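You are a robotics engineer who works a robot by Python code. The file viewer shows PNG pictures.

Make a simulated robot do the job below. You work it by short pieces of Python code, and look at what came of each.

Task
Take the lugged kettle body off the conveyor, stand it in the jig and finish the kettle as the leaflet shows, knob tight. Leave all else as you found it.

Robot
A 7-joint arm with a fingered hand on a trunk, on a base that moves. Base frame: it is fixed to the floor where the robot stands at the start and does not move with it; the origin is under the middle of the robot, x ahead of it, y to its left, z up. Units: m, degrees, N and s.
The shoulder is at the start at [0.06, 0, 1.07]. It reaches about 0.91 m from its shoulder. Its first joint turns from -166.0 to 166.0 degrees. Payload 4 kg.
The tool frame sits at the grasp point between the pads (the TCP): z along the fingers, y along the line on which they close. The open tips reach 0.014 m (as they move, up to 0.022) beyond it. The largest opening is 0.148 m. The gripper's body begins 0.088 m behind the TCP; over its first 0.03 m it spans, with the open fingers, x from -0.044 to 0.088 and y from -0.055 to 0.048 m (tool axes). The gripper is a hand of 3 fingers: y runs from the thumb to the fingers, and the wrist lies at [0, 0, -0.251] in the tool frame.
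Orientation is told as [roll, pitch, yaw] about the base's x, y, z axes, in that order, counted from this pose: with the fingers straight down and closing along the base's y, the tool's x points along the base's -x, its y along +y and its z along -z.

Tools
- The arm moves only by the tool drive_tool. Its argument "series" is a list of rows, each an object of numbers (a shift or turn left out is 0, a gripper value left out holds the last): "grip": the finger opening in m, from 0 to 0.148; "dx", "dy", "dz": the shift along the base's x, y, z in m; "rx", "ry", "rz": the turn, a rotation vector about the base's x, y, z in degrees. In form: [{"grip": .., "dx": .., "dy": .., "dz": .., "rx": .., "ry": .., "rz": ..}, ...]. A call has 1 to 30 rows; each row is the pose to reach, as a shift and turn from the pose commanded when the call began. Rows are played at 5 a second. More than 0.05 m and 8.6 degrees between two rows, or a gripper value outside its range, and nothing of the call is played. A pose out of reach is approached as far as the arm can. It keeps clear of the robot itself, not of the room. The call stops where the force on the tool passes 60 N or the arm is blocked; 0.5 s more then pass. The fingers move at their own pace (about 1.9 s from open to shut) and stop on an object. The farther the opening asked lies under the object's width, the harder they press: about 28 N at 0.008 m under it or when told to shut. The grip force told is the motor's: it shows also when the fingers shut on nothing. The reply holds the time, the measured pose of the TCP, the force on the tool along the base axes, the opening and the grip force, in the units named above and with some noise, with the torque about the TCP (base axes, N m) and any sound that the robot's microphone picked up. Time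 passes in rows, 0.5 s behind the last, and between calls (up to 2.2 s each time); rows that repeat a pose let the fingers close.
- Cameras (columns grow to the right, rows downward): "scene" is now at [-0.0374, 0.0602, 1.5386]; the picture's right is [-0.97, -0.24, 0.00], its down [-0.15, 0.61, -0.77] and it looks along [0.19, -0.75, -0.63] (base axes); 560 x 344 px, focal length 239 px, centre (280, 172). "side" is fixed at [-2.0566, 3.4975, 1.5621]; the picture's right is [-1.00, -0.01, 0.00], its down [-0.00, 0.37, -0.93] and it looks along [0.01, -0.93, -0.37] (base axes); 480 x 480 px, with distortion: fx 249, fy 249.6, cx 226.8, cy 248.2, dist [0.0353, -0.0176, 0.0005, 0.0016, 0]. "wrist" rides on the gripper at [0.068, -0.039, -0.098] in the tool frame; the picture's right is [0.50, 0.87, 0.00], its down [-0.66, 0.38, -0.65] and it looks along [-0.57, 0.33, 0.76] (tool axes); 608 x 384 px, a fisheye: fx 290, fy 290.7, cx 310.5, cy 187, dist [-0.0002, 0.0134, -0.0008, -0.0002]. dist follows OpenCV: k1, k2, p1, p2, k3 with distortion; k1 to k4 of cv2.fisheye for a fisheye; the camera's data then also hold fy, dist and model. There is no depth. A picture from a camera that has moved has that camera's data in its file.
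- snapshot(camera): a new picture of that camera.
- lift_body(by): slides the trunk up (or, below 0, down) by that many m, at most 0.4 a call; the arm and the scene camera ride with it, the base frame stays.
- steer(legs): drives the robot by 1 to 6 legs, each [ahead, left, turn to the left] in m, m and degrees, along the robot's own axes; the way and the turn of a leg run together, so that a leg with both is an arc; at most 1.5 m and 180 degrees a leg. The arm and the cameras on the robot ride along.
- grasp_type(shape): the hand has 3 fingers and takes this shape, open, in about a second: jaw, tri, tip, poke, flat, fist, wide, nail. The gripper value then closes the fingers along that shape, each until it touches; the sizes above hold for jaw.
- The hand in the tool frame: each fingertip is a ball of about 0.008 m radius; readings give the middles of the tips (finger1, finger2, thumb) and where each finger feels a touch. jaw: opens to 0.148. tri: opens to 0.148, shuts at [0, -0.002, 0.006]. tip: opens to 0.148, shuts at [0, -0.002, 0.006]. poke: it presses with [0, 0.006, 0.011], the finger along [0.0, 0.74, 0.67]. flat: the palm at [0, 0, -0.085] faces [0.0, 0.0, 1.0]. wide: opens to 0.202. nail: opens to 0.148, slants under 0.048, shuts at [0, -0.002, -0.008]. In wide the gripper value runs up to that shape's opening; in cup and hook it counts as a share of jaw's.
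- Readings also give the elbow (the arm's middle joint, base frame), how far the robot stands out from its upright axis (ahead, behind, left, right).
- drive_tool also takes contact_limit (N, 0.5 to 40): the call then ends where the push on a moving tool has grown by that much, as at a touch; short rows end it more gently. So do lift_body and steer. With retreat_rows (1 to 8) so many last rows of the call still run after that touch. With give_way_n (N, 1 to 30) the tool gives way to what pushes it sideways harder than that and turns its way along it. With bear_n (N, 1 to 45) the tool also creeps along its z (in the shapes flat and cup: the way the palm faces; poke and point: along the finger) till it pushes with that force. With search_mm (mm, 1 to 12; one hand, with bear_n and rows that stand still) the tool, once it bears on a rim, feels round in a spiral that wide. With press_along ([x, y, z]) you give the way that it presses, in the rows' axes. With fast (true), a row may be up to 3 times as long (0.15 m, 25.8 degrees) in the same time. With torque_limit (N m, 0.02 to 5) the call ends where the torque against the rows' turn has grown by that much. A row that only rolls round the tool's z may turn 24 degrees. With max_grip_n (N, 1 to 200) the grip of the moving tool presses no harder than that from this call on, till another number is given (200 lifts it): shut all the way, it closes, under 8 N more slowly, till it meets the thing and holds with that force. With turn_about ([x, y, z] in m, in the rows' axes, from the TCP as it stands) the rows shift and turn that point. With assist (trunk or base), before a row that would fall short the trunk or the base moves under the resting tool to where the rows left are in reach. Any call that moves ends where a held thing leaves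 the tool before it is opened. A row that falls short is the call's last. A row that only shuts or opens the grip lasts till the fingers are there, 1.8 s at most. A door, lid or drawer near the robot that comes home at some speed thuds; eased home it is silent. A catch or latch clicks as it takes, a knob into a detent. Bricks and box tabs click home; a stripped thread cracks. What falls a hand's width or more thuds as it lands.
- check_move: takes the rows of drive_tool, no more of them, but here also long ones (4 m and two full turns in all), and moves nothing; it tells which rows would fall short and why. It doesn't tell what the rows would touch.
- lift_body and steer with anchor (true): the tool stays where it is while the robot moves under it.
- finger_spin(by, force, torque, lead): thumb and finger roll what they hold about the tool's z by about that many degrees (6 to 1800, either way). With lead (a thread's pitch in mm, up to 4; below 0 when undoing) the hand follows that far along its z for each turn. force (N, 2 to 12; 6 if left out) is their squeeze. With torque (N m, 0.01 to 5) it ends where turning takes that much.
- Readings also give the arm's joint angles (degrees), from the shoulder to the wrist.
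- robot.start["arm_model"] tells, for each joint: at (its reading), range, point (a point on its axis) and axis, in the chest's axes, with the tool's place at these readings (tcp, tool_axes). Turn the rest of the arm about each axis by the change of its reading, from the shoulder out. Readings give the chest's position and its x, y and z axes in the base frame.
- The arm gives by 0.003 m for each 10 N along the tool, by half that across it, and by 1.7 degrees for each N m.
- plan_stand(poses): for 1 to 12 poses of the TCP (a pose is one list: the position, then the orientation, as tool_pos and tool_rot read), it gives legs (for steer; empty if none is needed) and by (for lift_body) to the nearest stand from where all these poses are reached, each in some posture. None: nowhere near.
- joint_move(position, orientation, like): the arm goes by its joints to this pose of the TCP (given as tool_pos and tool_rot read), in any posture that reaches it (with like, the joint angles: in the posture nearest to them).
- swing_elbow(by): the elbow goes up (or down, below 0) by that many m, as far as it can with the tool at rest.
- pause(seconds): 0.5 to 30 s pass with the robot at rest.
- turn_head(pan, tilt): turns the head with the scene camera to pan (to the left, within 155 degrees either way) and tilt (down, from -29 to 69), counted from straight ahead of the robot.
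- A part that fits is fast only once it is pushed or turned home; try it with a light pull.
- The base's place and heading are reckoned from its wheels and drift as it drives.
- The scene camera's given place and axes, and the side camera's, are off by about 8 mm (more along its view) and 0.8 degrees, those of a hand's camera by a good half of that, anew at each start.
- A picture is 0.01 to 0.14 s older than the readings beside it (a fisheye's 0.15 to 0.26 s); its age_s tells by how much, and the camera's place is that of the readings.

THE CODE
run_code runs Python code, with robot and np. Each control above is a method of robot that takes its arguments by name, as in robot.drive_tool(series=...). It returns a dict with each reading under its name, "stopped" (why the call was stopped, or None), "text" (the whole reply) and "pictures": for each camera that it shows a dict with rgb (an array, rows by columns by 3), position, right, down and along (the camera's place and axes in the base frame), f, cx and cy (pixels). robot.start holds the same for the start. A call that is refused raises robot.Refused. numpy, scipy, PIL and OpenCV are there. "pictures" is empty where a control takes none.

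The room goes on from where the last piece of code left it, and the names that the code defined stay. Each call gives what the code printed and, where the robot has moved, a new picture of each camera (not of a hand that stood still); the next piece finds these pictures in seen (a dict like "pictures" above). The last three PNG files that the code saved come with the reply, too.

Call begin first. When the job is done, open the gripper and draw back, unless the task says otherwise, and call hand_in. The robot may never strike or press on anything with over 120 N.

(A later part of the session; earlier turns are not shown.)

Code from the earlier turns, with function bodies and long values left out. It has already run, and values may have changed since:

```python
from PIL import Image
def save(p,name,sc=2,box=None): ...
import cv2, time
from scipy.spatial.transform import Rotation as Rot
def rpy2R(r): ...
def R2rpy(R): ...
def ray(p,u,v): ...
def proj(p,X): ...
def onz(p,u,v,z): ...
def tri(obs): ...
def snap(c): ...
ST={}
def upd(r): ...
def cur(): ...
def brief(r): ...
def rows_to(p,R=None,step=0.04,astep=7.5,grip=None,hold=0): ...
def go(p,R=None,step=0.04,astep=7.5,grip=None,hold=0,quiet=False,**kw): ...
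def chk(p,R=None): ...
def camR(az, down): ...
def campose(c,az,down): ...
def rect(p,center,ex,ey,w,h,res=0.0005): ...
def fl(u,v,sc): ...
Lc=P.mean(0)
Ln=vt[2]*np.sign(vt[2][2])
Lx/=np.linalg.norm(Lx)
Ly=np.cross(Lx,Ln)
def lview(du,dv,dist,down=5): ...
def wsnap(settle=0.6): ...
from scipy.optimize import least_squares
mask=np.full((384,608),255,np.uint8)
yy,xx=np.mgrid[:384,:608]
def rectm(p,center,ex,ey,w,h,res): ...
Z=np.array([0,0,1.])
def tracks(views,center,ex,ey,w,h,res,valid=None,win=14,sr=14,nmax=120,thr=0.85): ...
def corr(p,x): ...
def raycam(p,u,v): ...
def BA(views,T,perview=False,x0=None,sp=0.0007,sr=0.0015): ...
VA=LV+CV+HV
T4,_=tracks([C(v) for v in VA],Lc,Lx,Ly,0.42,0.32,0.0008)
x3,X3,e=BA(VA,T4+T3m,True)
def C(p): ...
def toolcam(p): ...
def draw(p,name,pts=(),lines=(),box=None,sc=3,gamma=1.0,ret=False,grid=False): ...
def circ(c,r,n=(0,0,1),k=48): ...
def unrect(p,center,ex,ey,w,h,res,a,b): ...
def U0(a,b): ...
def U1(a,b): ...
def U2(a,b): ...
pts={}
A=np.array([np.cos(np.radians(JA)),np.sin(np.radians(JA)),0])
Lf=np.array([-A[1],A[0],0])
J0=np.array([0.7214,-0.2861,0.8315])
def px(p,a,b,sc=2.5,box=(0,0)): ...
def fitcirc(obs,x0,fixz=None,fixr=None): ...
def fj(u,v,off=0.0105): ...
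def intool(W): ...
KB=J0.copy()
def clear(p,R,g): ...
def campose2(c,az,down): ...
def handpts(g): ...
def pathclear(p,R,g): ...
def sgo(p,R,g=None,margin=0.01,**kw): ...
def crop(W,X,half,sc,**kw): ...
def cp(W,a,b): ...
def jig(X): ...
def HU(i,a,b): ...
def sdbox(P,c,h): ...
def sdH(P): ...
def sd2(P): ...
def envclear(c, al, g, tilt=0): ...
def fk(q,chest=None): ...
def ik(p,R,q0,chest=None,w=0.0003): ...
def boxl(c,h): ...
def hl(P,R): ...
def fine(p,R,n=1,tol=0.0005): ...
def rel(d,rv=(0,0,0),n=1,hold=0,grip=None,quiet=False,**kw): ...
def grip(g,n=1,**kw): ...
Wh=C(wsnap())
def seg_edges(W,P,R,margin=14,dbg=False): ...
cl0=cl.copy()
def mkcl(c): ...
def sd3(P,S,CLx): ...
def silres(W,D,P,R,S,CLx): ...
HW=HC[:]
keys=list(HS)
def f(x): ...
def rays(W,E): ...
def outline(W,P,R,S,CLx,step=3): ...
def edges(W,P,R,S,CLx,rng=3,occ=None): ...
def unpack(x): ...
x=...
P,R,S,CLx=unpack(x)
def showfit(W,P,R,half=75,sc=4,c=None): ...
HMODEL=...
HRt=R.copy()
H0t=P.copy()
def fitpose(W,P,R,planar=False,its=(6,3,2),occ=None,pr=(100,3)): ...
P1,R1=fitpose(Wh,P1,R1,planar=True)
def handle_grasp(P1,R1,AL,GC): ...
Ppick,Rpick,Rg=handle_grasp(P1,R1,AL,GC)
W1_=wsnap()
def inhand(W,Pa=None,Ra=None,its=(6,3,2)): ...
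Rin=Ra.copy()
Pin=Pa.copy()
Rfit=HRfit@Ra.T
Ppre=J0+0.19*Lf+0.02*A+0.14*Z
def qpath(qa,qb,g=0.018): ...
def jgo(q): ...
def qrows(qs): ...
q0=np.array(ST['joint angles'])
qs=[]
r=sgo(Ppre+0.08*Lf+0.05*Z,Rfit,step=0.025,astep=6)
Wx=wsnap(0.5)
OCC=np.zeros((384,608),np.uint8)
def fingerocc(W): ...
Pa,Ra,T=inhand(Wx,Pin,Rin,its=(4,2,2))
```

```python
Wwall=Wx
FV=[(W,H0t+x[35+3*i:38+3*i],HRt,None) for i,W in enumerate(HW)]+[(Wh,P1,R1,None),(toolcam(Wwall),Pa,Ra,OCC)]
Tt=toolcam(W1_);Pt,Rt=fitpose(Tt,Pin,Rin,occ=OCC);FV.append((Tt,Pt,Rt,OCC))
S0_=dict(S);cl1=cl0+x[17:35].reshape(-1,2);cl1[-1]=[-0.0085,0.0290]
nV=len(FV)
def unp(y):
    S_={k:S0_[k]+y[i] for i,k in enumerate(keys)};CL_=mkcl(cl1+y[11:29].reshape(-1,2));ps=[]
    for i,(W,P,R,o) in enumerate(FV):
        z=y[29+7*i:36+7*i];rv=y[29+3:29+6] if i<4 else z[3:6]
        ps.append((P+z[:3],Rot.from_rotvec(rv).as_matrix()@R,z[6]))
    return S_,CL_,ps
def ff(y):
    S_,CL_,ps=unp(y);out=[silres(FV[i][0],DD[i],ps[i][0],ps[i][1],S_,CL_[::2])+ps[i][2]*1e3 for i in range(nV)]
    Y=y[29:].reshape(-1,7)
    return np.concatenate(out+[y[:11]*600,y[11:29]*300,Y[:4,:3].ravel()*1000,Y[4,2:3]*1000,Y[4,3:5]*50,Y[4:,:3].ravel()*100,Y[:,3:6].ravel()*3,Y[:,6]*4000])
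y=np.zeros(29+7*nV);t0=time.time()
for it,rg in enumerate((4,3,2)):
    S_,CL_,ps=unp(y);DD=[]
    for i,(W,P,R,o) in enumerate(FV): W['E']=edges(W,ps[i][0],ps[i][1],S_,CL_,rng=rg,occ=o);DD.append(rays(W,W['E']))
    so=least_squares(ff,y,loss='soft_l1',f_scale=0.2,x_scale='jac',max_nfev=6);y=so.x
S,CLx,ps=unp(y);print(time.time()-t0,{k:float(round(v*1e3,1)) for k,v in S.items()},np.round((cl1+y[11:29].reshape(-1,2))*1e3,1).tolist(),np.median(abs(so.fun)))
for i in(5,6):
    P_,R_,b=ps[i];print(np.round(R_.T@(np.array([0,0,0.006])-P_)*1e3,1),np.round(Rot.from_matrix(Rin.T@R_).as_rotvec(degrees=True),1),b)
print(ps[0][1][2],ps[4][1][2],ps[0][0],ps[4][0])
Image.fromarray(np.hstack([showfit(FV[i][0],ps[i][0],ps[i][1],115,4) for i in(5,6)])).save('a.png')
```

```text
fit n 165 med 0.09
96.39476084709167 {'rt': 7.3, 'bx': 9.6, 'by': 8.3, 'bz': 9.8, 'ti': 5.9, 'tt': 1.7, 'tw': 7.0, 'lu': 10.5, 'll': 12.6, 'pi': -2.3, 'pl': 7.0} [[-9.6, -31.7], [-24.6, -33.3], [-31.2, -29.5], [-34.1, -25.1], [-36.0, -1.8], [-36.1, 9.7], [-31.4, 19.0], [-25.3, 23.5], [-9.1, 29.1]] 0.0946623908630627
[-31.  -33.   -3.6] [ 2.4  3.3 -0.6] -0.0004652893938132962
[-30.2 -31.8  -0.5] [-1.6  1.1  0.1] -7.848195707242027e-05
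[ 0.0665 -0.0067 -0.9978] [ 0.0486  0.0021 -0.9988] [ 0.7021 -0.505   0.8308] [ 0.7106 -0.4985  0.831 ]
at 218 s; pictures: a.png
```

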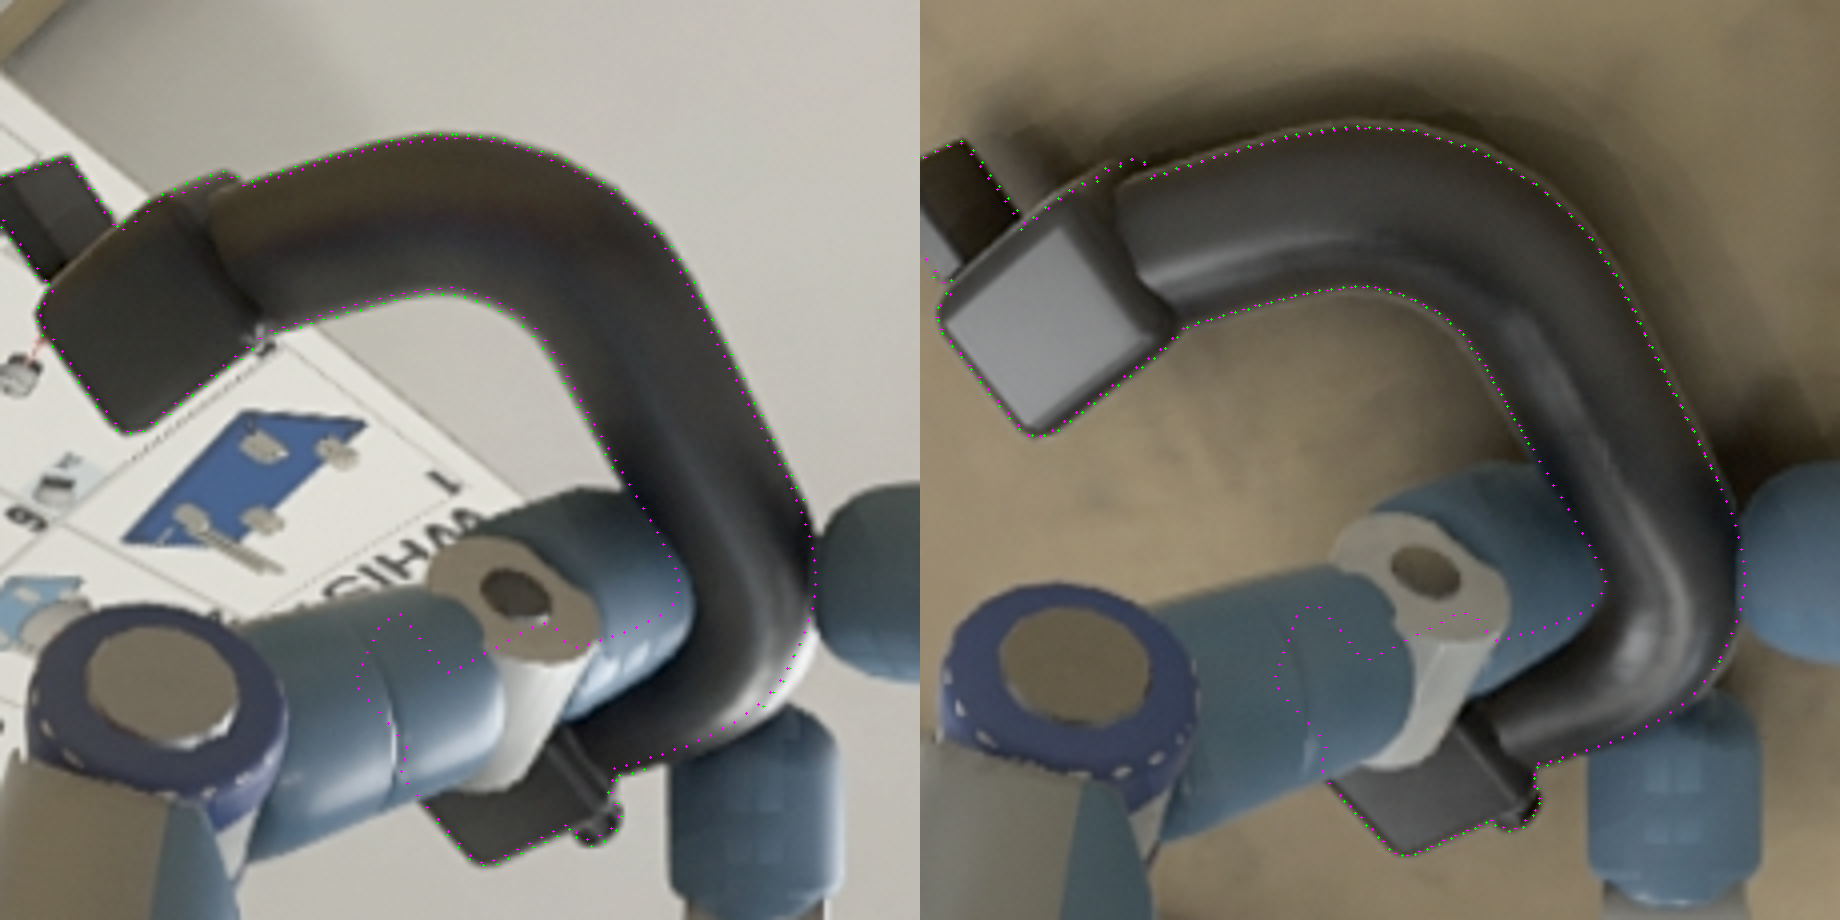

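```python
GCH=np.array([-0.0302,-0.0323,-0.0005]);TC=np.array([0,0,0.006])
def inhand2(W,Ra,its=(4,2,2),verbose=True,Pa=None):
    T=toolcam(W);y=np.zeros(7);R0_=Ra
    def mk(y):
        R=Rot.from_rotvec(y[:3]).as_matrix()@R0_;return TC-R@(GCH+y[3:6]),R,{**S,'rt':S['rt']+y[6]}
    for rg in its:
        P,R,S_=mk(y);E=edges(T,P,R,S_,CLx,rng=rg,occ=OCC);D=rays(T,E)
        def g(y):
            P,R,S_=mk(y);return silres(T,D,P,R,S_,CLx)
        def h(y):
            e=g(y);sc=0.1*rg;return np.r_[np.sign(e)*sc*np.sqrt(np.log1p((e/sc)**2)),y[3:6]*1000,y[6]*1000]
        y=least_squares(h,y,x_scale=[0.02]*3+[0.001]*4,max_nfev=15).x
    P,R,S_=mk(y);T['E']=E
    if verbose: print('n',len(E),'med',np.median(abs(g(y))).round(2),'centre',np.round((GCH+y[3:6])*1e3,1),'rot',np.round(Rot.from_matrix(Rg@R).as_rotvec(degrees=True),1),'rt',round(y[6]*1e3,2))
    return P,R,T
Pa,Ra,T=inhand2(W1_,Rin)
Pa,Ra,T=inhand2(Wwall,Rin)
Image.fromarray(showfit(T,Pa,Ra,130,4)).save('a.png')
```

```text
n 172 med 0.07 centre [-30.1 -31.8  -0.2] rot [ 0.3  4.3 -2.7] rt 0.0
n 170 med 0.06 centre [-30.5 -32.9  -0.5] rot [ 3.5  3.  -3.3] rt 0.26
at 218 s; pictures: a.png
```

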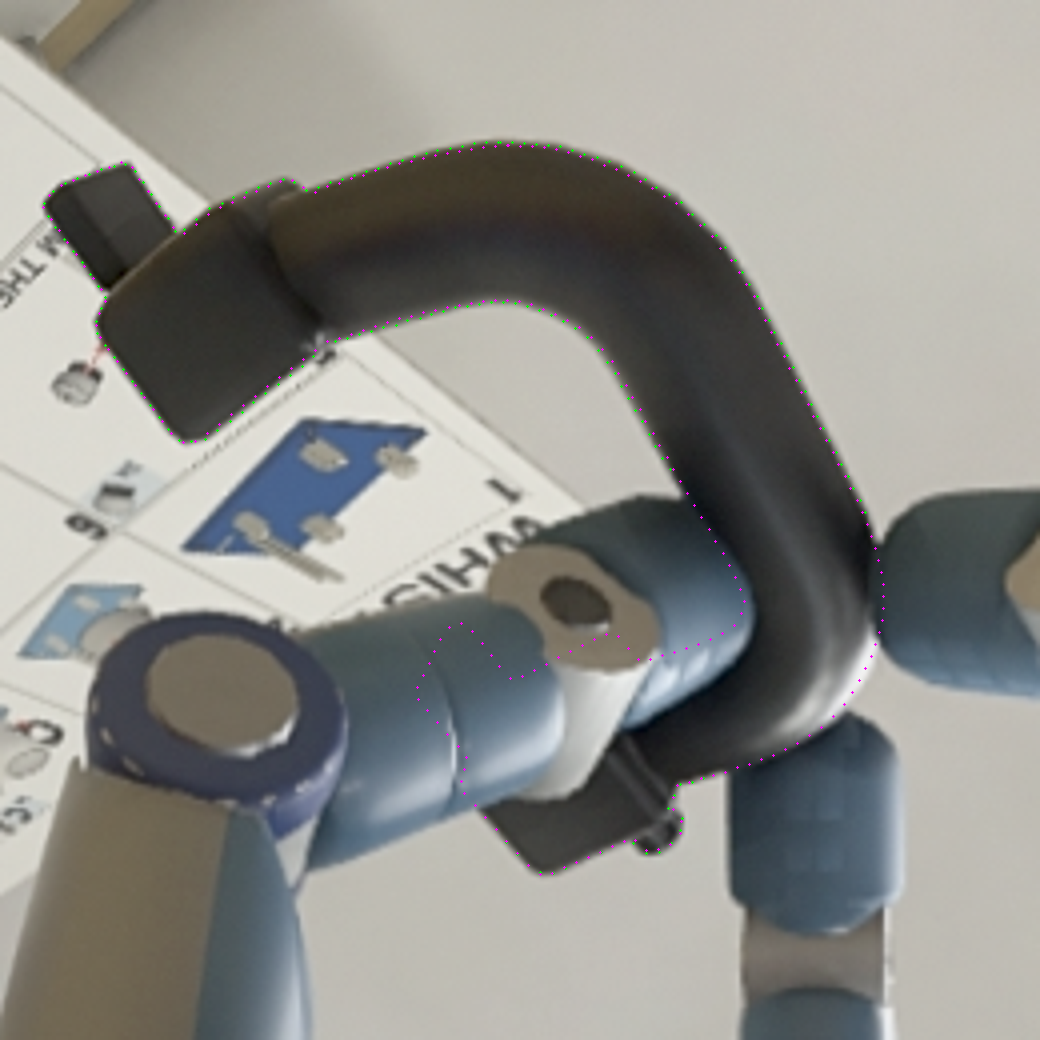

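```python
def hpose(da,dl,dz,rv=(0,0,0)):
    HR=Rot.from_rotvec(np.radians(rv[0])*A+np.radians(rv[1])*Lf+np.radians(rv[2])*Z).as_matrix()@np.stack([-Lf,-Z,A],1)
    HP=J0+da*A+(0.0869+dl)*Lf+(0.1035-0.0227+dz)*Z
    R=HR@Ra.T;return HP-R@Pa,R
def jw(P): return J0+np.array(P)@np.stack([A,Lf,Z])
def jigl():
    L=[jw(boxl((0,0.081,z-0.006),(0.010,0.006,0.006))) for z in(0.1035,0.0415)]
    for s_ in(-1,1):
        b=boxl((0,0.0865,0.0215),(0.012,0.0085,0.0215))@Rot.from_euler('z',45*s_,degrees=True).as_matrix().T;L.append(jw(b))
    L.append(jw([(-0.094,0.094,0),(0.094,0.094,0),(0.094,-0.124,0),(-0.094,-0.124,0),(-0.094,0.094,0)]))
    return L
print([np.round(np.array([(pts[k]-J0)@A,(pts[k]-J0)@Lf]),4) for k in('TL','TR','BL','BR')])
FVs=[]
for off in [(0,0.07,0.05),(0,0.04,0.018)]:
    p,R=hpose(*off);r=sgo(p,R,step=0.02);FVs.append(C(wsnap()))
print(ST['joint angles'])
draw(FVs[0],'a.png',box=(0,0,300,240),sc=5,gamma=0.7,lines=jigl())
draw(FVs[1],'b.png',box=(0,0,300,240),sc=5,gamma=0.7,lines=jigl())
```

```text
[array([0.0947, 0.0939]), array([ 0.0938, -0.1243]), array([-0.0938,  0.0933]), array([-0.094 , -0.1246])]
t 219.2 pos [0.7628, -0.1046, 0.9947] rot [85.8, -32.5, -99.0] F [0.1, 0.6, -0.6] M [0.01, 0.01, -0.01] gap 0.0183 gf 7.1 stop None
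   >> touch: [[0.0112, 0.0016, 0.0068], [-0.0102, 0.0019, 0.0066], [0.0009, -0.0124, 0.0062]]
   >> joints allow a turn about the tool's z of: [320.0, -270.0]
t 220.8 pos [0.7542, -0.1328, 0.9641] rot [85.8, -32.4, -99.2] F [-0.7, 1.2, 0.1] M [-0.01, 0.03, -0.01] gap 0.0183 gf 6.7 stop None
   >> touch: [[0.0109, 0.0028, 0.0066], [-0.0099, 0.0024, 0.0066], [-0.0002, -0.0115, 0.0063]]
   >> joints allow a turn about the tool's z of: [320.0, -260.0]
[-62.6, 61.2, -64.6, 121.1, 7.6, -55.1, 16.7]
at 221 s; pictures: scene, wrist, side, a.png, b.png
```

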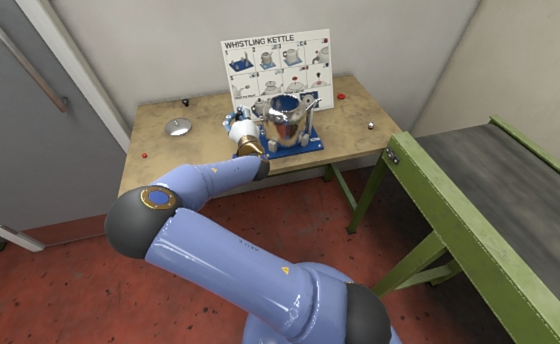

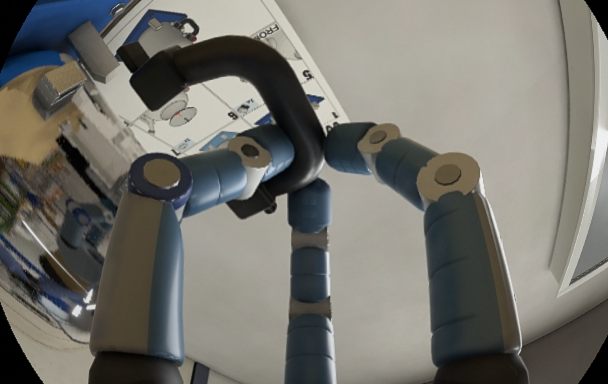

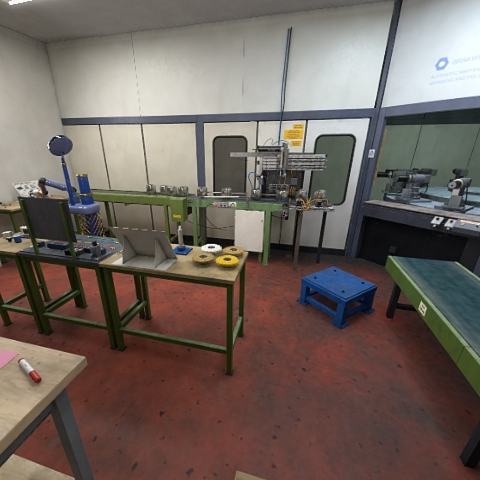

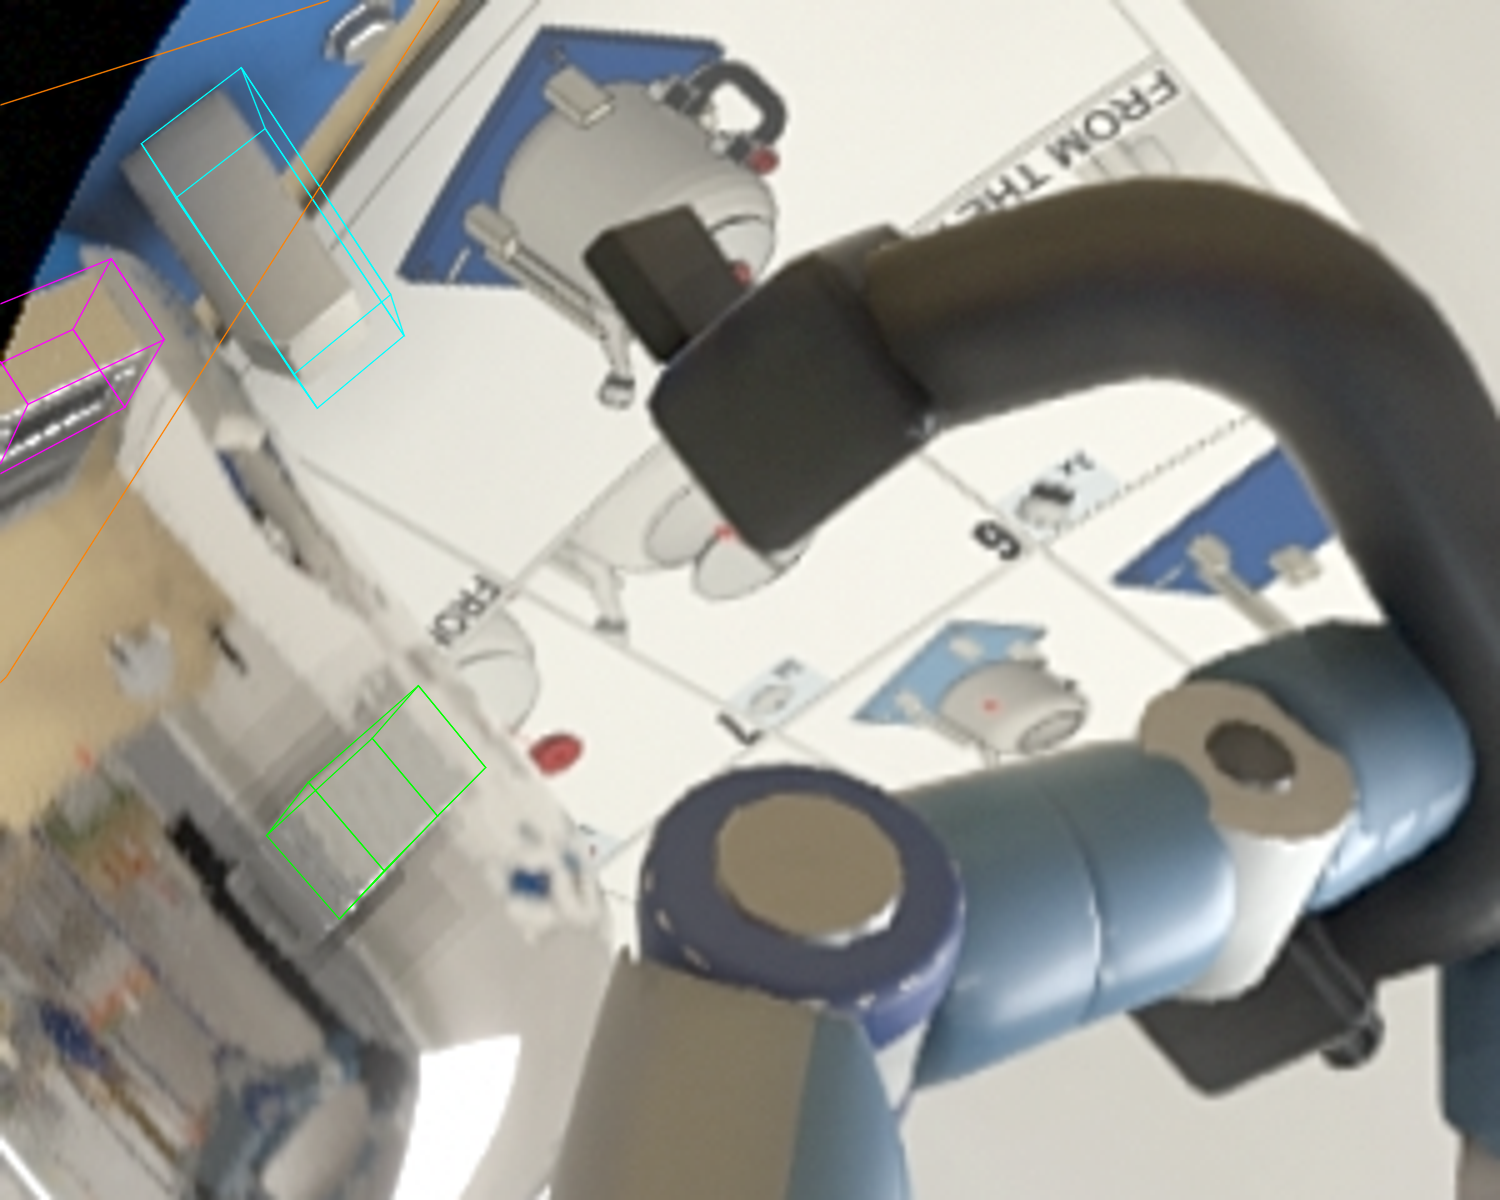

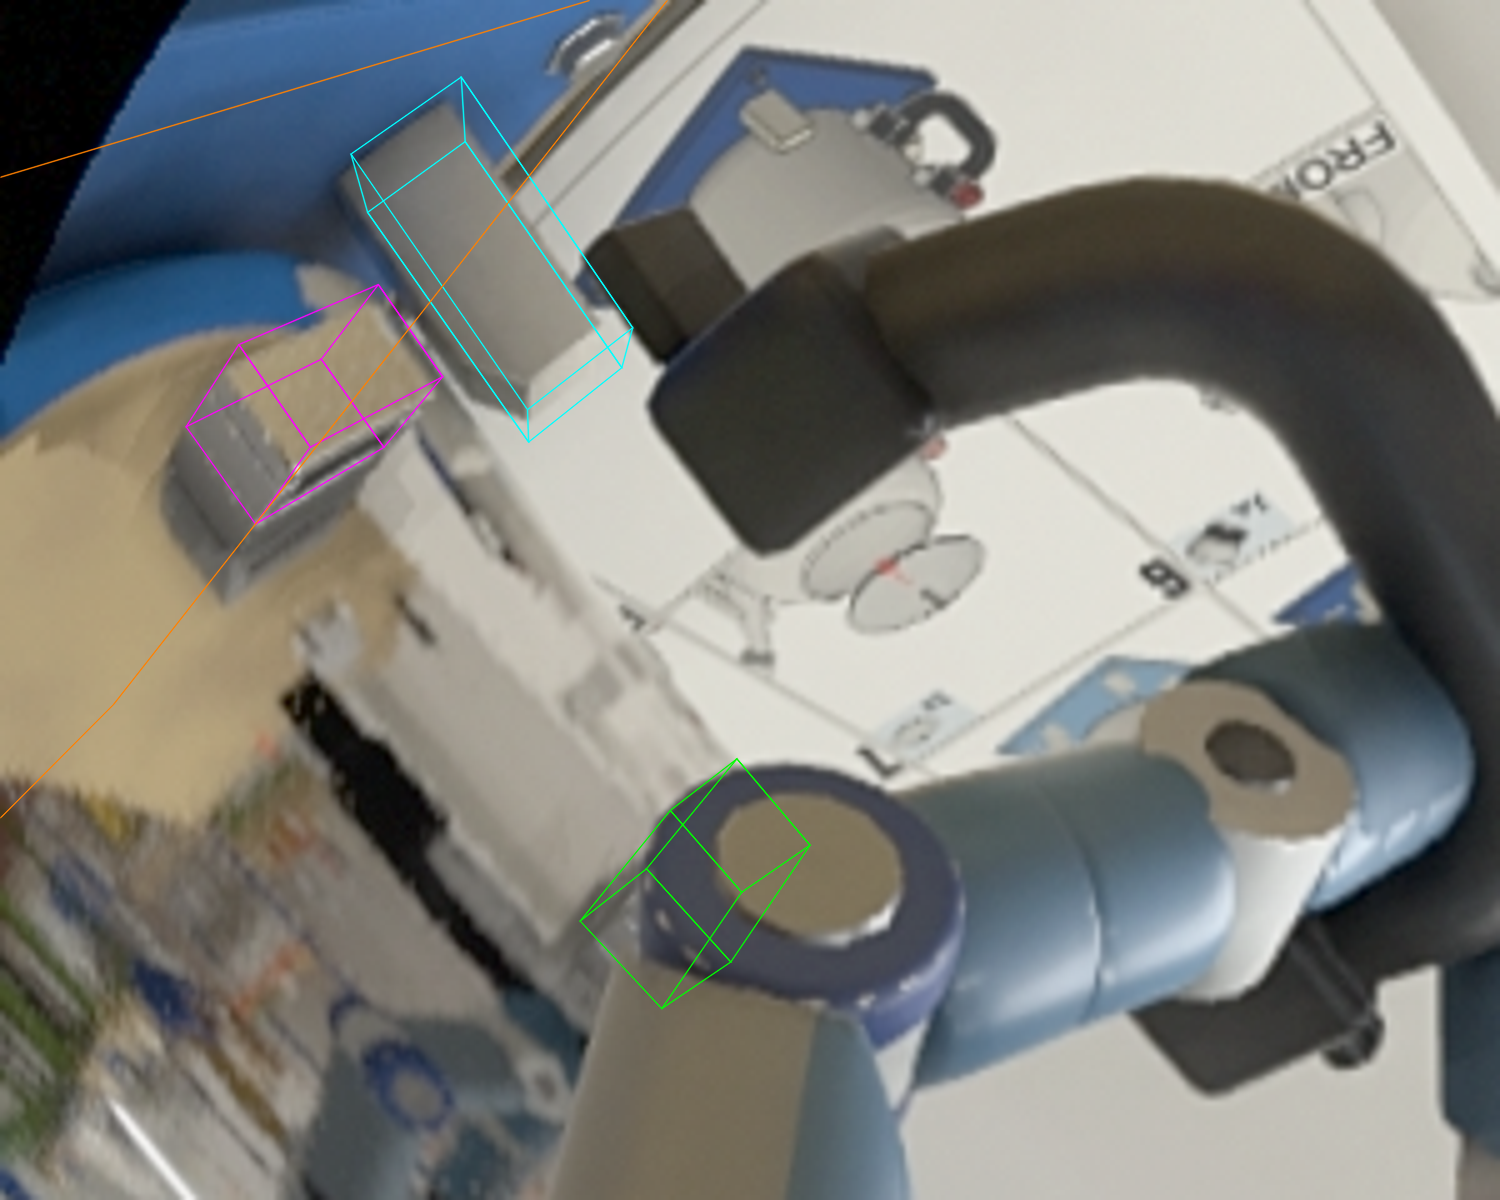

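```python
PL=X3[:len(T4)];m=np.ones(len(PL),bool)
for i in range(4):
    c_=PL[m].mean(0);n_=np.linalg.svd(PL[m]-c_)[2][2];d=(PL-c_)@n_;m=abs(d)<max(0.0006,2*np.std(d[m]))
n_*=np.sign(n_[2]);print(c_,n_,m.sum(),np.std(d[m]))
LnR=n_;LcR=Lc-((Lc-c_)@n_)*n_;LxR=np.cross(Z,LnR);LxR/=np.linalg.norm(LxR);LyR=np.cross(LxR,LnR)
REF=[corr(v,x3[:6]+x3[6+6*k:12+6*k]) for k,v in enumerate(VA)]
PLANES=dict(leaf=(LcR,LxR,LyR,0.44,0.34,0.0008,[0,1,3,4,5]),table=(np.array([0.74,-0.35,0.82]),-Lf,-A,0.9,0.30,0.0008,[5,6,7,8,9]))
def hp_(im):
    g=cv2.cvtColor(im,cv2.COLOR_RGB2GRAY).astype('float32');return cv2.GaussianBlur(g,(0,0),1.2)-cv2.GaussianBlur(g,(0,0),8)
def rectmask(p,pl,m):
    q=dict(p);q['rgb']=np.repeat(m[...,None],3,2);return (rect(q,*pl[:6])[...,0]>250).astype('uint8')
REFI={k:[(hp_(rect(REF[i],*pl[:6])),cv2.erode(rectmask(REF[i],pl,mask),np.ones((37,37)),borderValue=0)) for i in pl[6]] for k,pl in PLANES.items()}
DR=np.zeros(4)  # drift: true(start-frame) = Rz(th)(X-J00)+J00+(dx,dy,dz)
J00=J0.copy();A0=A.copy();Lf0=Lf.copy()
def toref(W,d):
    Rz=Rot.from_rotvec([0,0,d[3]]).as_matrix();q=dict(W);q['position']=Rz@(W['position']-J00)+J00+d[:3]
    for k in('right','down','along'): q[k]=Rz@W[k]
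    return q
def fromref(X,d=None):
    d=DR if d is None else d;return (np.array(X)-J00-d[:3])@Rot.from_rotvec([0,0,d[3]]).as_matrix()+J00
def matches(W,m,d,planes=('leaf',),sr=14,win=16,thr=0.8):
    Wr=toref(W,d);XS=[];US=[]
    for k in planes:
        pl=PLANES[k];g=hp_(rect(Wr,*pl[:6]));mk=cv2.erode(rectmask(Wr,pl,m),np.ones((2*win+3,)*2),borderValue=0)
        for gr,mr in REFI[k]:
            pp=cv2.goodFeaturesToTrack(gr,120,0.01,14,mask=mr*mk,blockSize=9)
            if pp is None: continue
            for x_,y_ in pp[:,0].astype(int):
                if min(x_,y_)<win+sr or x_>=g.shape[1]-win-sr or y_>=g.shape[0]-win-sr: continue
                c=cv2.matchTemplate(g[y_-win-sr:y_+win+sr+1,x_-win-sr:x_+win+sr+1],gr[y_-win:y_+win+1,x_-win:x_+win+1],cv2.TM_CCOEFF_NORMED)
                iy,ix=np.unravel_index(c.argmax(),c.shape)
                if c.max()<thr or min(ix,iy)==0 or max(ix,iy)==2*sr: continue
                sx=0.5*(c[iy,ix-1]-c[iy,ix+1])/(c[iy,ix-1]-2*c[iy,ix]+c[iy,ix+1]);sy=0.5*(c[iy-1,ix]-c[iy+1,ix])/(c[iy-1,ix]-2*c[iy,ix]+c[iy+1,ix])
                f3=lambda a,b:pl[0]+(a*pl[5]-pl[3]/2)*pl[1]+(b*pl[5]-pl[4]/2)*pl[2]
                XS.append(f3(x_,y_));US.append(proj(Wr,f3(x_+ix-sr+sx,y_+iy-sr+sy))[0])
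    return np.array(XS),np.array(US)
def localise(Ws,m,d0=None,planes=('leaf',),sr=14):
    d=DR.copy() if d0 is None else np.array(d0,float)
    for it in range(2):
        M=[matches(W,m,d,planes,sr=sr if it==0 else 6) for W in Ws]
        def g(d_): return np.concatenate([(proj(toref(W,d_),X_)-U_).ravel() for W,(X_,U_) in zip(Ws,M) if len(X_)])
        so=least_squares(g,d,loss='soft_l1',f_scale=0.4,x_scale=0.001);d=so.x
    print('n',[len(a[0]) for a in M],'med px',np.median(abs(so.fun)).round(2),'drift mm',np.round(d[:3]*1e3,2),'deg',np.degrees(d[3]).round(2));return d
mH=(255*(1-OCC)).astype('uint8');mH[np.hypot(xx-310.5,yy-187)>310]=0
cv2.polylines(mH,[np.array([(125,50),(160,80),(235,55),(280,90),(310,160),(250,205)])],False,0,56)
for W in [C(Wwall)]+FVs: localise([W],mH)
dd=localise([C(Wwall)]+FVs,mH)
```

```text
[ 0.9071 -0.3786  0.9545] [-0.8403  0.2104  0.4996] 201 0.00018933288146413685
n [227] med px 0.06 drift mm [ 1.92 -0.43 -0.89] deg 0.11
n [73] med px 0.07 drift mm [2.75 1.83 1.16] deg -0.36
n [26] med px 0.07 drift mm [ 1.51 -0.84 -0.29] deg 0.25
n [226, 72, 24] med px 0.21 drift mm [ 1.42  0.02 -0.54] deg 0.2
at 221 s; pictures: none, as the robot has not moved
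```

```python
def setdrift(d):
    global DR,J0,A,Lf,KB,Lc,Ln,Lx,Ly,pts
    DR=np.array(d,float);Ri=Rot.from_rotvec([0,0,-DR[3]]).as_matrix()
    J0=fromref(J00);A=Ri@A0;Lf=Ri@Lf0;KB=J0.copy();Lc=fromref(LcR);Ln=Ri@LnR;Lx=Ri@LxR;Ly=Ri@LyR;pts={k:fromref(v) for k,v in pts0.items()}
pts0=dict(pts)
setdrift([0.0016,0.0,-0.0005,np.radians(0.15)])
def loc3(W,m,planes=('leaf',)):
    d=DR.copy()
    X_,U_=matches(W,m,d,planes,sr=8)
    so=least_squares(lambda y:np.r_[(proj(toref(W,np.r_[y[:3],d[3]+y[3]]),X_)-U_).ravel(),y[3]/0.001*2],np.r_[d[:3],0],loss='soft_l1',f_scale=0.4,x_scale=0.001)
    e=np.r_[so.x[:3],d[3]+so.x[3]];q=toref(toref(W,e),np.zeros(4));print('loc n',len(X_),'med',np.median(abs(so.fun)).round(2),'extra',np.round((e-d)[:3]*1e3,2))
    W2=dict(W);W2['position']=W['position']+(e-d)[:3];W2['tp']=W['tp']+(e-d)[:3];return W2
def hstate(W,Pa,Ra):
    HP=W['tp']+W['tR']@Pa;HR=W['tR']@Ra
    lo=jig(HP+HR@[S['ti'],0.031+S['by']+S['ll'],0])-[0,0.081,0.0415];up=jig(HP+HR@[S['ti'],-0.031+S['by']+S['lu'],0])-[0,0.081,0.1035]
    rv=Rot.from_matrix(HR@np.stack([-Lf,-Z,A],1).T).as_rotvec(degrees=True)
    print('tongue tips rel slots (a,l,z mm): lower',np.round(lo*1e3,1),'upper',np.round(up*1e3,1),'rot(a,l,z)',np.round([rv@A,rv@Lf,rv[2]],1))
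def lugl():
    return [jw(boxl((0,0.081,0.0415-0.006),(0.010,0.006,0.006))),jw(boxl((0,0.081,0.0415),(0.0072,0.0023,0)))]
def hview(name='a.png',loc=True):
    W=C(wsnap(0.5))
    if loc: W=loc3(W,mH)
    hstate(W,Pa,Ra)
    a=draw(W,'',box=(70,10,200,130),sc=7,gamma=0.7,lines=lugl(),ret=True);b=draw(W,'',box=(70,10,200,130),sc=7,gamma=0.6,ret=True)
    Image.fromarray(np.hstack([a,b])).save(name);return W
p,R=hpose(0,0.014,0.017);r=go(p,R,step=0.005,contact_limit=1.5)
W=hview()
```

```text
t 223.1 pos [0.7471, -0.1565, 0.962] rot [86.4, -32.7, -99.6] F [-0.3, 0.6, -0.3] M [-0.01, 0.0, -0.01] gap 0.0174 gf 7.0 stop None
   >> touch: [[0.0113, 0.0021, 0.0066], [-0.0096, 0.0012, 0.0056], [0.0003, -0.0128, 0.0062]]
   >> joints allow a turn about the tool's z of: [320.0, -260.0]
loc n 21 med 0.09 extra [ 0.66 -0.85  1.93]
tongue tips rel slots (a,l,z mm): lower [ 1.3 14.3  5.1] upper [ 1.1 14.4  7.3] rot(a,l,z) [-0.1 -0.2  0.2]
at 224 s; pictures: scene, wrist, side, a.png
```

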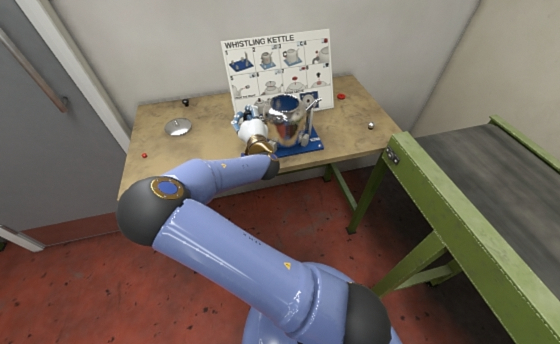

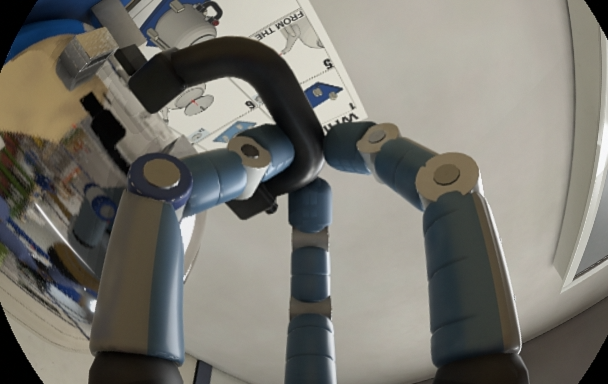

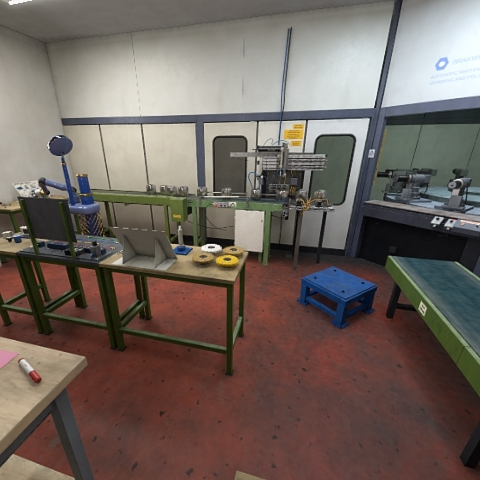

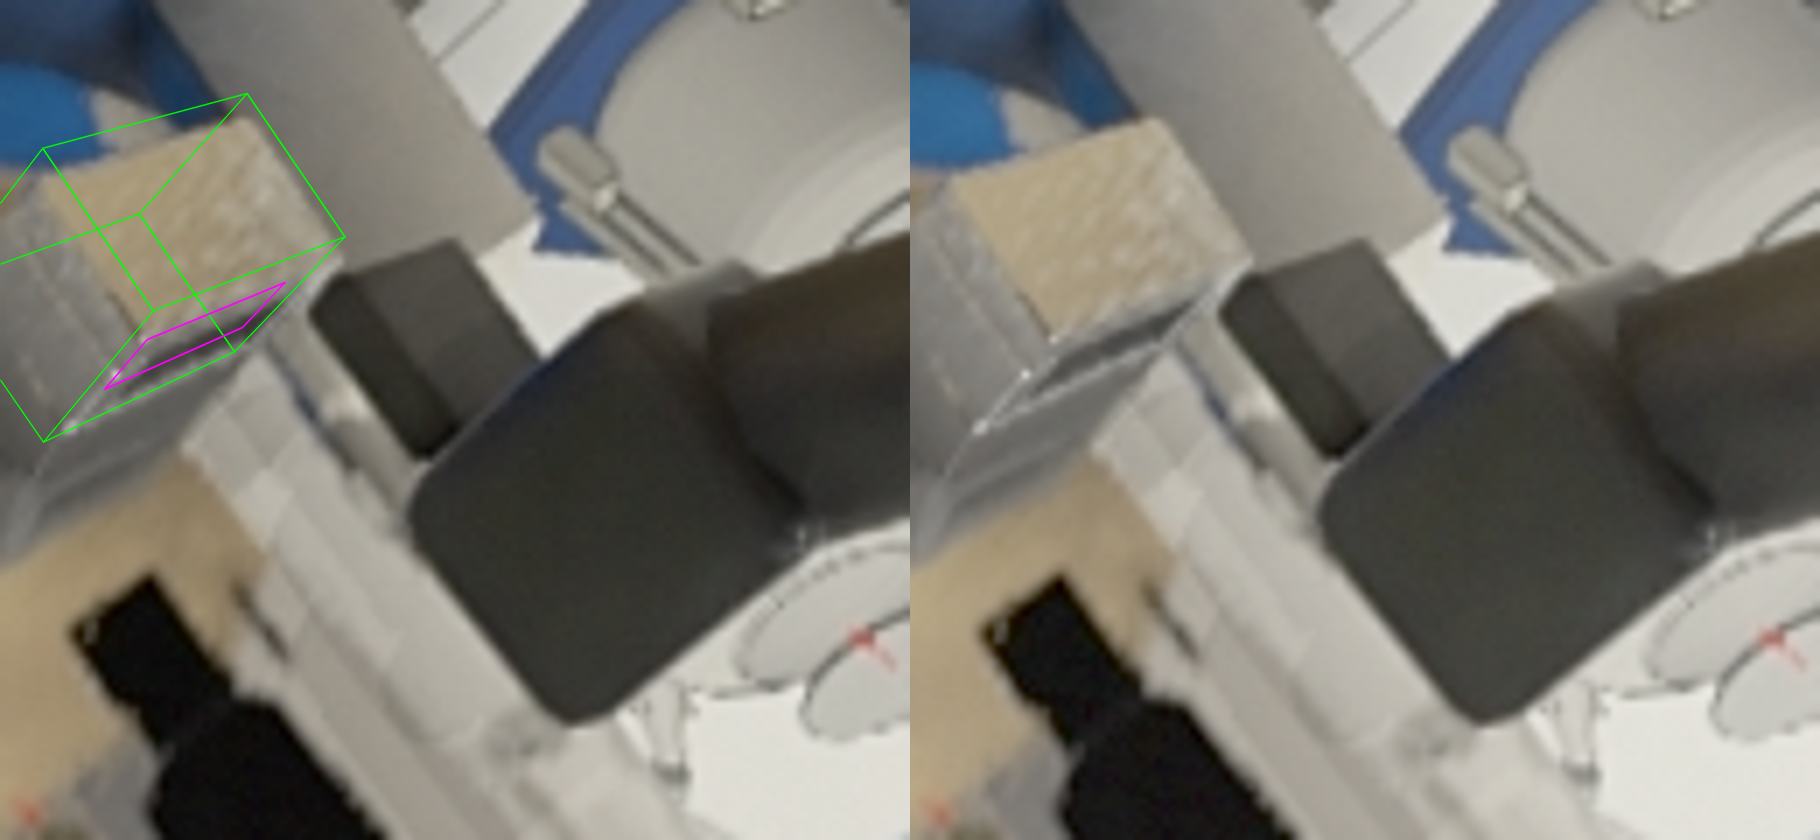

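```python
LC=np.array([(-0.010,0.087,0.0295),(0.010,0.087,0.0295),(0.010,0.087,0.0415),(-0.010,0.087,0.0415)])
def lugfit(W,uv,idx=(0,1,2,3),sig=0.001):
    U=np.array(uv)
    so=least_squares(lambda y:np.r_[((proj(W,jw(LC[list(idx)]+y))-U)/0.35).ravel(),y/sig],np.zeros(3),x_scale=0.001)
    print('lug offset (a,l,z)',np.round(so.x*1e3,2),'res',np.round(so.fun[:-3]*0.35,1));return so.x
def shiftW(W,y):
    W2=dict(W);d=-(y[0]*A+y[1]*Lf+y[2]*Z);W2['position']=W['position']+d;W2['tp']=W['tp']+d;return W2
u7=lambda L,b=(70,10),sc=7:[px(None,a,c,sc,b)[1:] for a,c in L]
Wn=C(wsnap(0.5))
y1=lugfit(Wn,u7([(45,177),(250,118),(343,262),(145,340)]))
y2=lugfit(FVs[1],u7([(223,368),(372,303),(440,395),(297,470)],(0,0),5))
y3=lugfit(FVs[0],u7([(92,270),(148,362)],(0,0),5),(1,2))
lugfit(Wn,u7([(45,177),(250,118),(343,262),(145,340)]),sig=0.01)
hstate(shiftW(Wn,y1),Pa,Ra)
```

```text
lug offset (a,l,z) [-0.87 -0.44 -0.75] res [-0.5  0.  -0.7  0.1  0.  -0.   1.1 -0.1]
lug offset (a,l,z) [-1.75  0.85  1.18] res [ 0.8 -0.4 -0.6 -0.1 -1.   0.3  0.7  0.1]
lug offset (a,l,z) [-1.49 -0.25  0.3 ] res [ 0.3  1.  -0.2 -1. ]
lug offset (a,l,z) [-1.11 -0.28 -0.68] res [-0.5 -0.  -0.7  0.   0.1 -0.   1.1 -0.1]
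tongue tips rel slots (a,l,z mm): lower [ 1.3 15.5  4. ] upper [ 1.1 15.5  6.1] rot(a,l,z) [-0.1 -0.2  0.2]
at 224 s; pictures: scene, wrist, side
```

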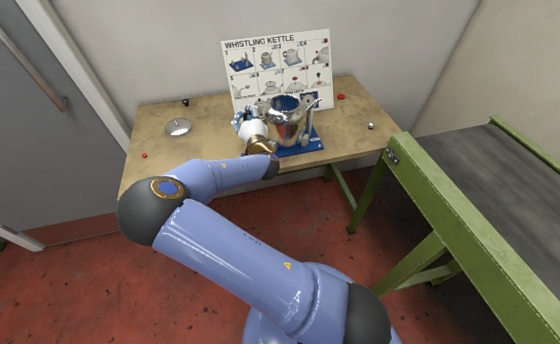

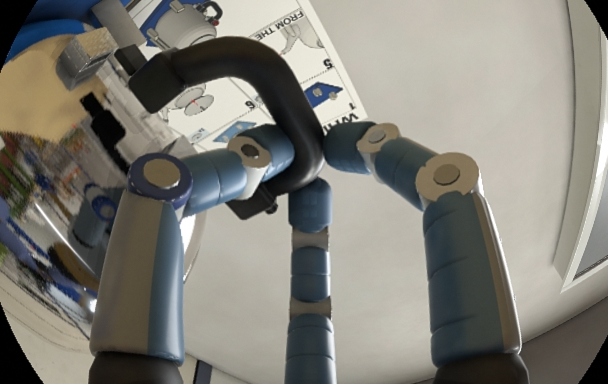

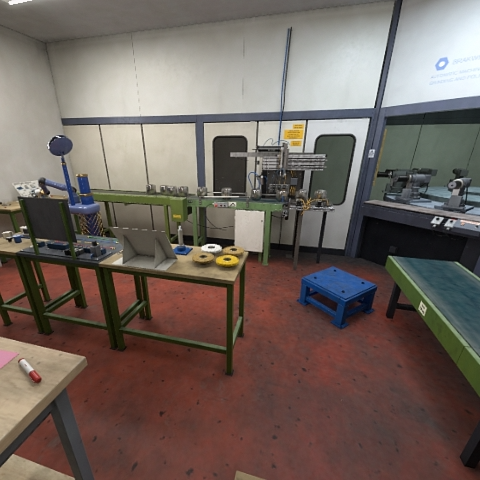

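```python
def jrel(a,l,z,rv=(0,0,0),**kw): return rel((a*A+l*Lf+z*Z)*1e-3,rv[0]*A+rv[1]*Lf+rv[2]*Z,**kw)
r=jrel(-1.5,-13.8,-1.0,n=7,hold=2,contact_limit=1.5)
W=hview(loc=False)
```

```text
t 226.0 pos [0.7425, -0.1682, 0.9618] rot [86.4, -32.7, -99.6] F [0.5, -1.0, -0.7] M [0.02, 0.01, -0.04] gap 0.018 gf 6.9 stop None
   >> mean force: [-0.11, -0.3, -0.71]
   >> touch: [[0.0111, 0.0017, 0.0068], [-0.0089, 0.0014, 0.0063], [-0.0002, -0.0123, 0.0062]]
   >> joints allow a turn about the tool's z of: [320.0, -260.0]
tongue tips rel slots (a,l,z mm): lower [-1.8  2.6  3.5] upper [-2.1  2.8  5.6] rot(a,l,z) [-0.1 -0.3  0.1]
at 227 s; pictures: scene, wrist, side, a.png
```

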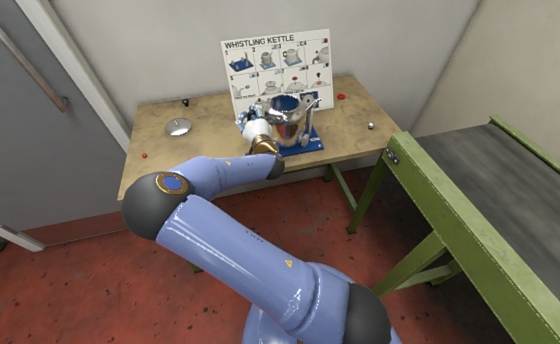

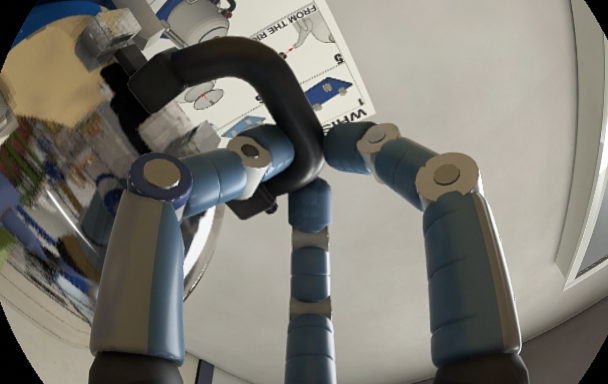

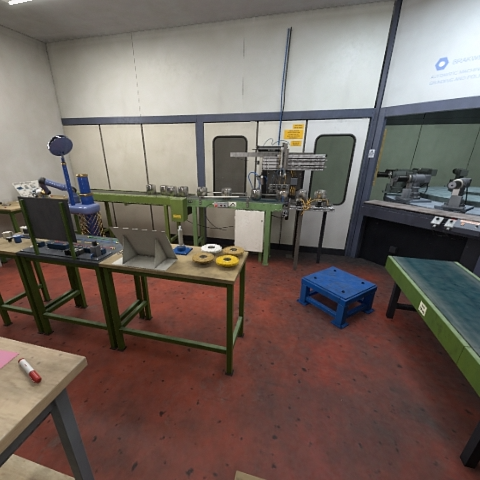

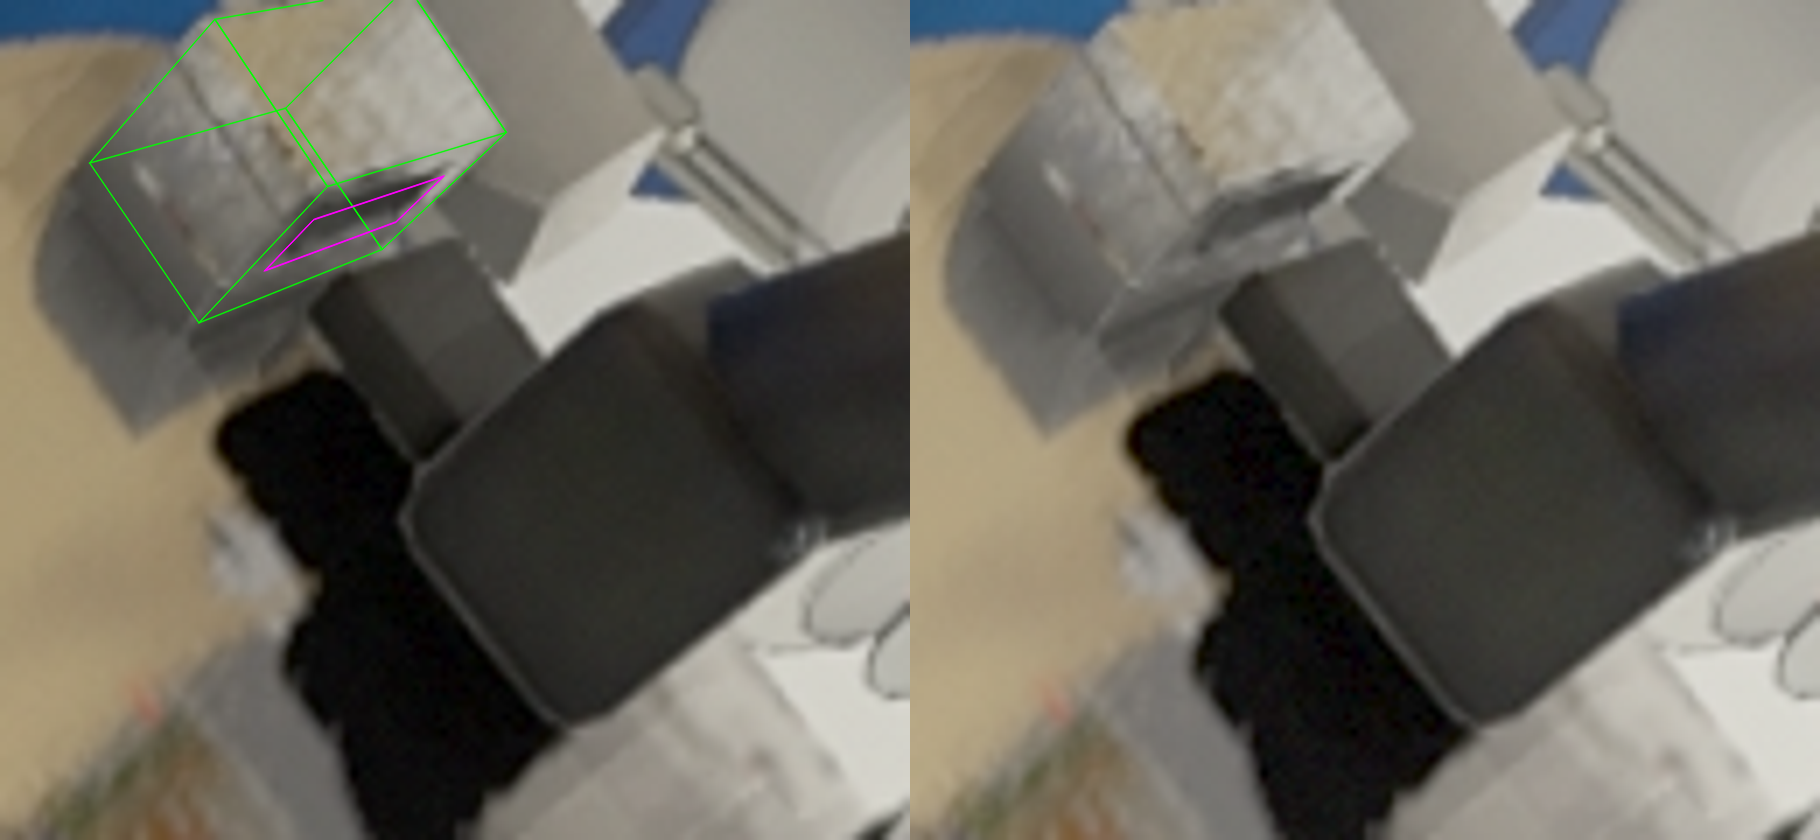

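```python
y=lugfit(W,u7([(210,16),(500,128),(312,192)]),(0,2,3));hstate(shiftW(W,y),Pa,Ra)
r=jrel(0.4,-1.9,-2.0,n=3,hold=3,contact_limit=1.5)
def hview(name='a.png'):
    W=C(wsnap(0.5));hstate(W,Pa,Ra)
    T=toolcam(W)
    a=draw(T,'',box=(85,0,205,120),sc=7.5,gamma=0.7,lines=[(L-W['tp'])@W['tR'] for L in lugl()]+[HMODEL[3]@Ra.T+Pa,HMODEL[1]@Ra.T+Pa],ret=True);b=draw(W,'',box=(85,0,205,120),sc=7.5,gamma=0.6,ret=True)
    Image.fromarray(np.hstack([a,b])).save(name);return W
HMODEL=[boxl((0,-0.031,0),(S['bx'],S['by'],S['bz'])),boxl((0,0.031,0),(S['bx'],S['by'],S['bz'])),boxl((S['ti'],-0.031+S['by']+S['lu']/2,0),(S['tt'],S['lu']/2,S['tw'])),boxl((S['ti'],0.031+S['by']+S['ll']/2,0),(S['tt'],S['ll']/2,S['tw'])),np.c_[CLx[::3],np.zeros(30)]]
W=hview()
```

```text
lug offset (a,l,z) [-0.58 -0.09 -0.19] res [-0.7  0.4 -0.2  0.5  0.9 -0.8]
tongue tips rel slots (a,l,z mm): lower [-1.2  2.7  3.7] upper [-1.5  2.8  5.8] rot(a,l,z) [-0.1 -0.3  0.1]
t 227.9 pos [0.7425, -0.171, 0.9607] rot [86.4, -32.7, -99.6] F [1.7, 1.2, -0.4] M [0.05, -0.04, 0.02] gap 0.0181 gf 7.2 stop None
   >> mean force: [0.03, -0.15, -0.41]
   >> touch: [[0.0112, 0.0022, 0.0069], [-0.0102, 0.0025, 0.0064], [0.0004, -0.0118, 0.0055]]
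   >> joints allow a turn about the tool's z of: [320.0, -260.0]
tongue tips rel slots (a,l,z mm): lower [-0.6 -0.2  2.3] upper [-0.9 -0.   4.4] rot(a,l,z) [-0.2 -0.3  0.1]
at 228 s; pictures: scene, wrist, side, a.png
```

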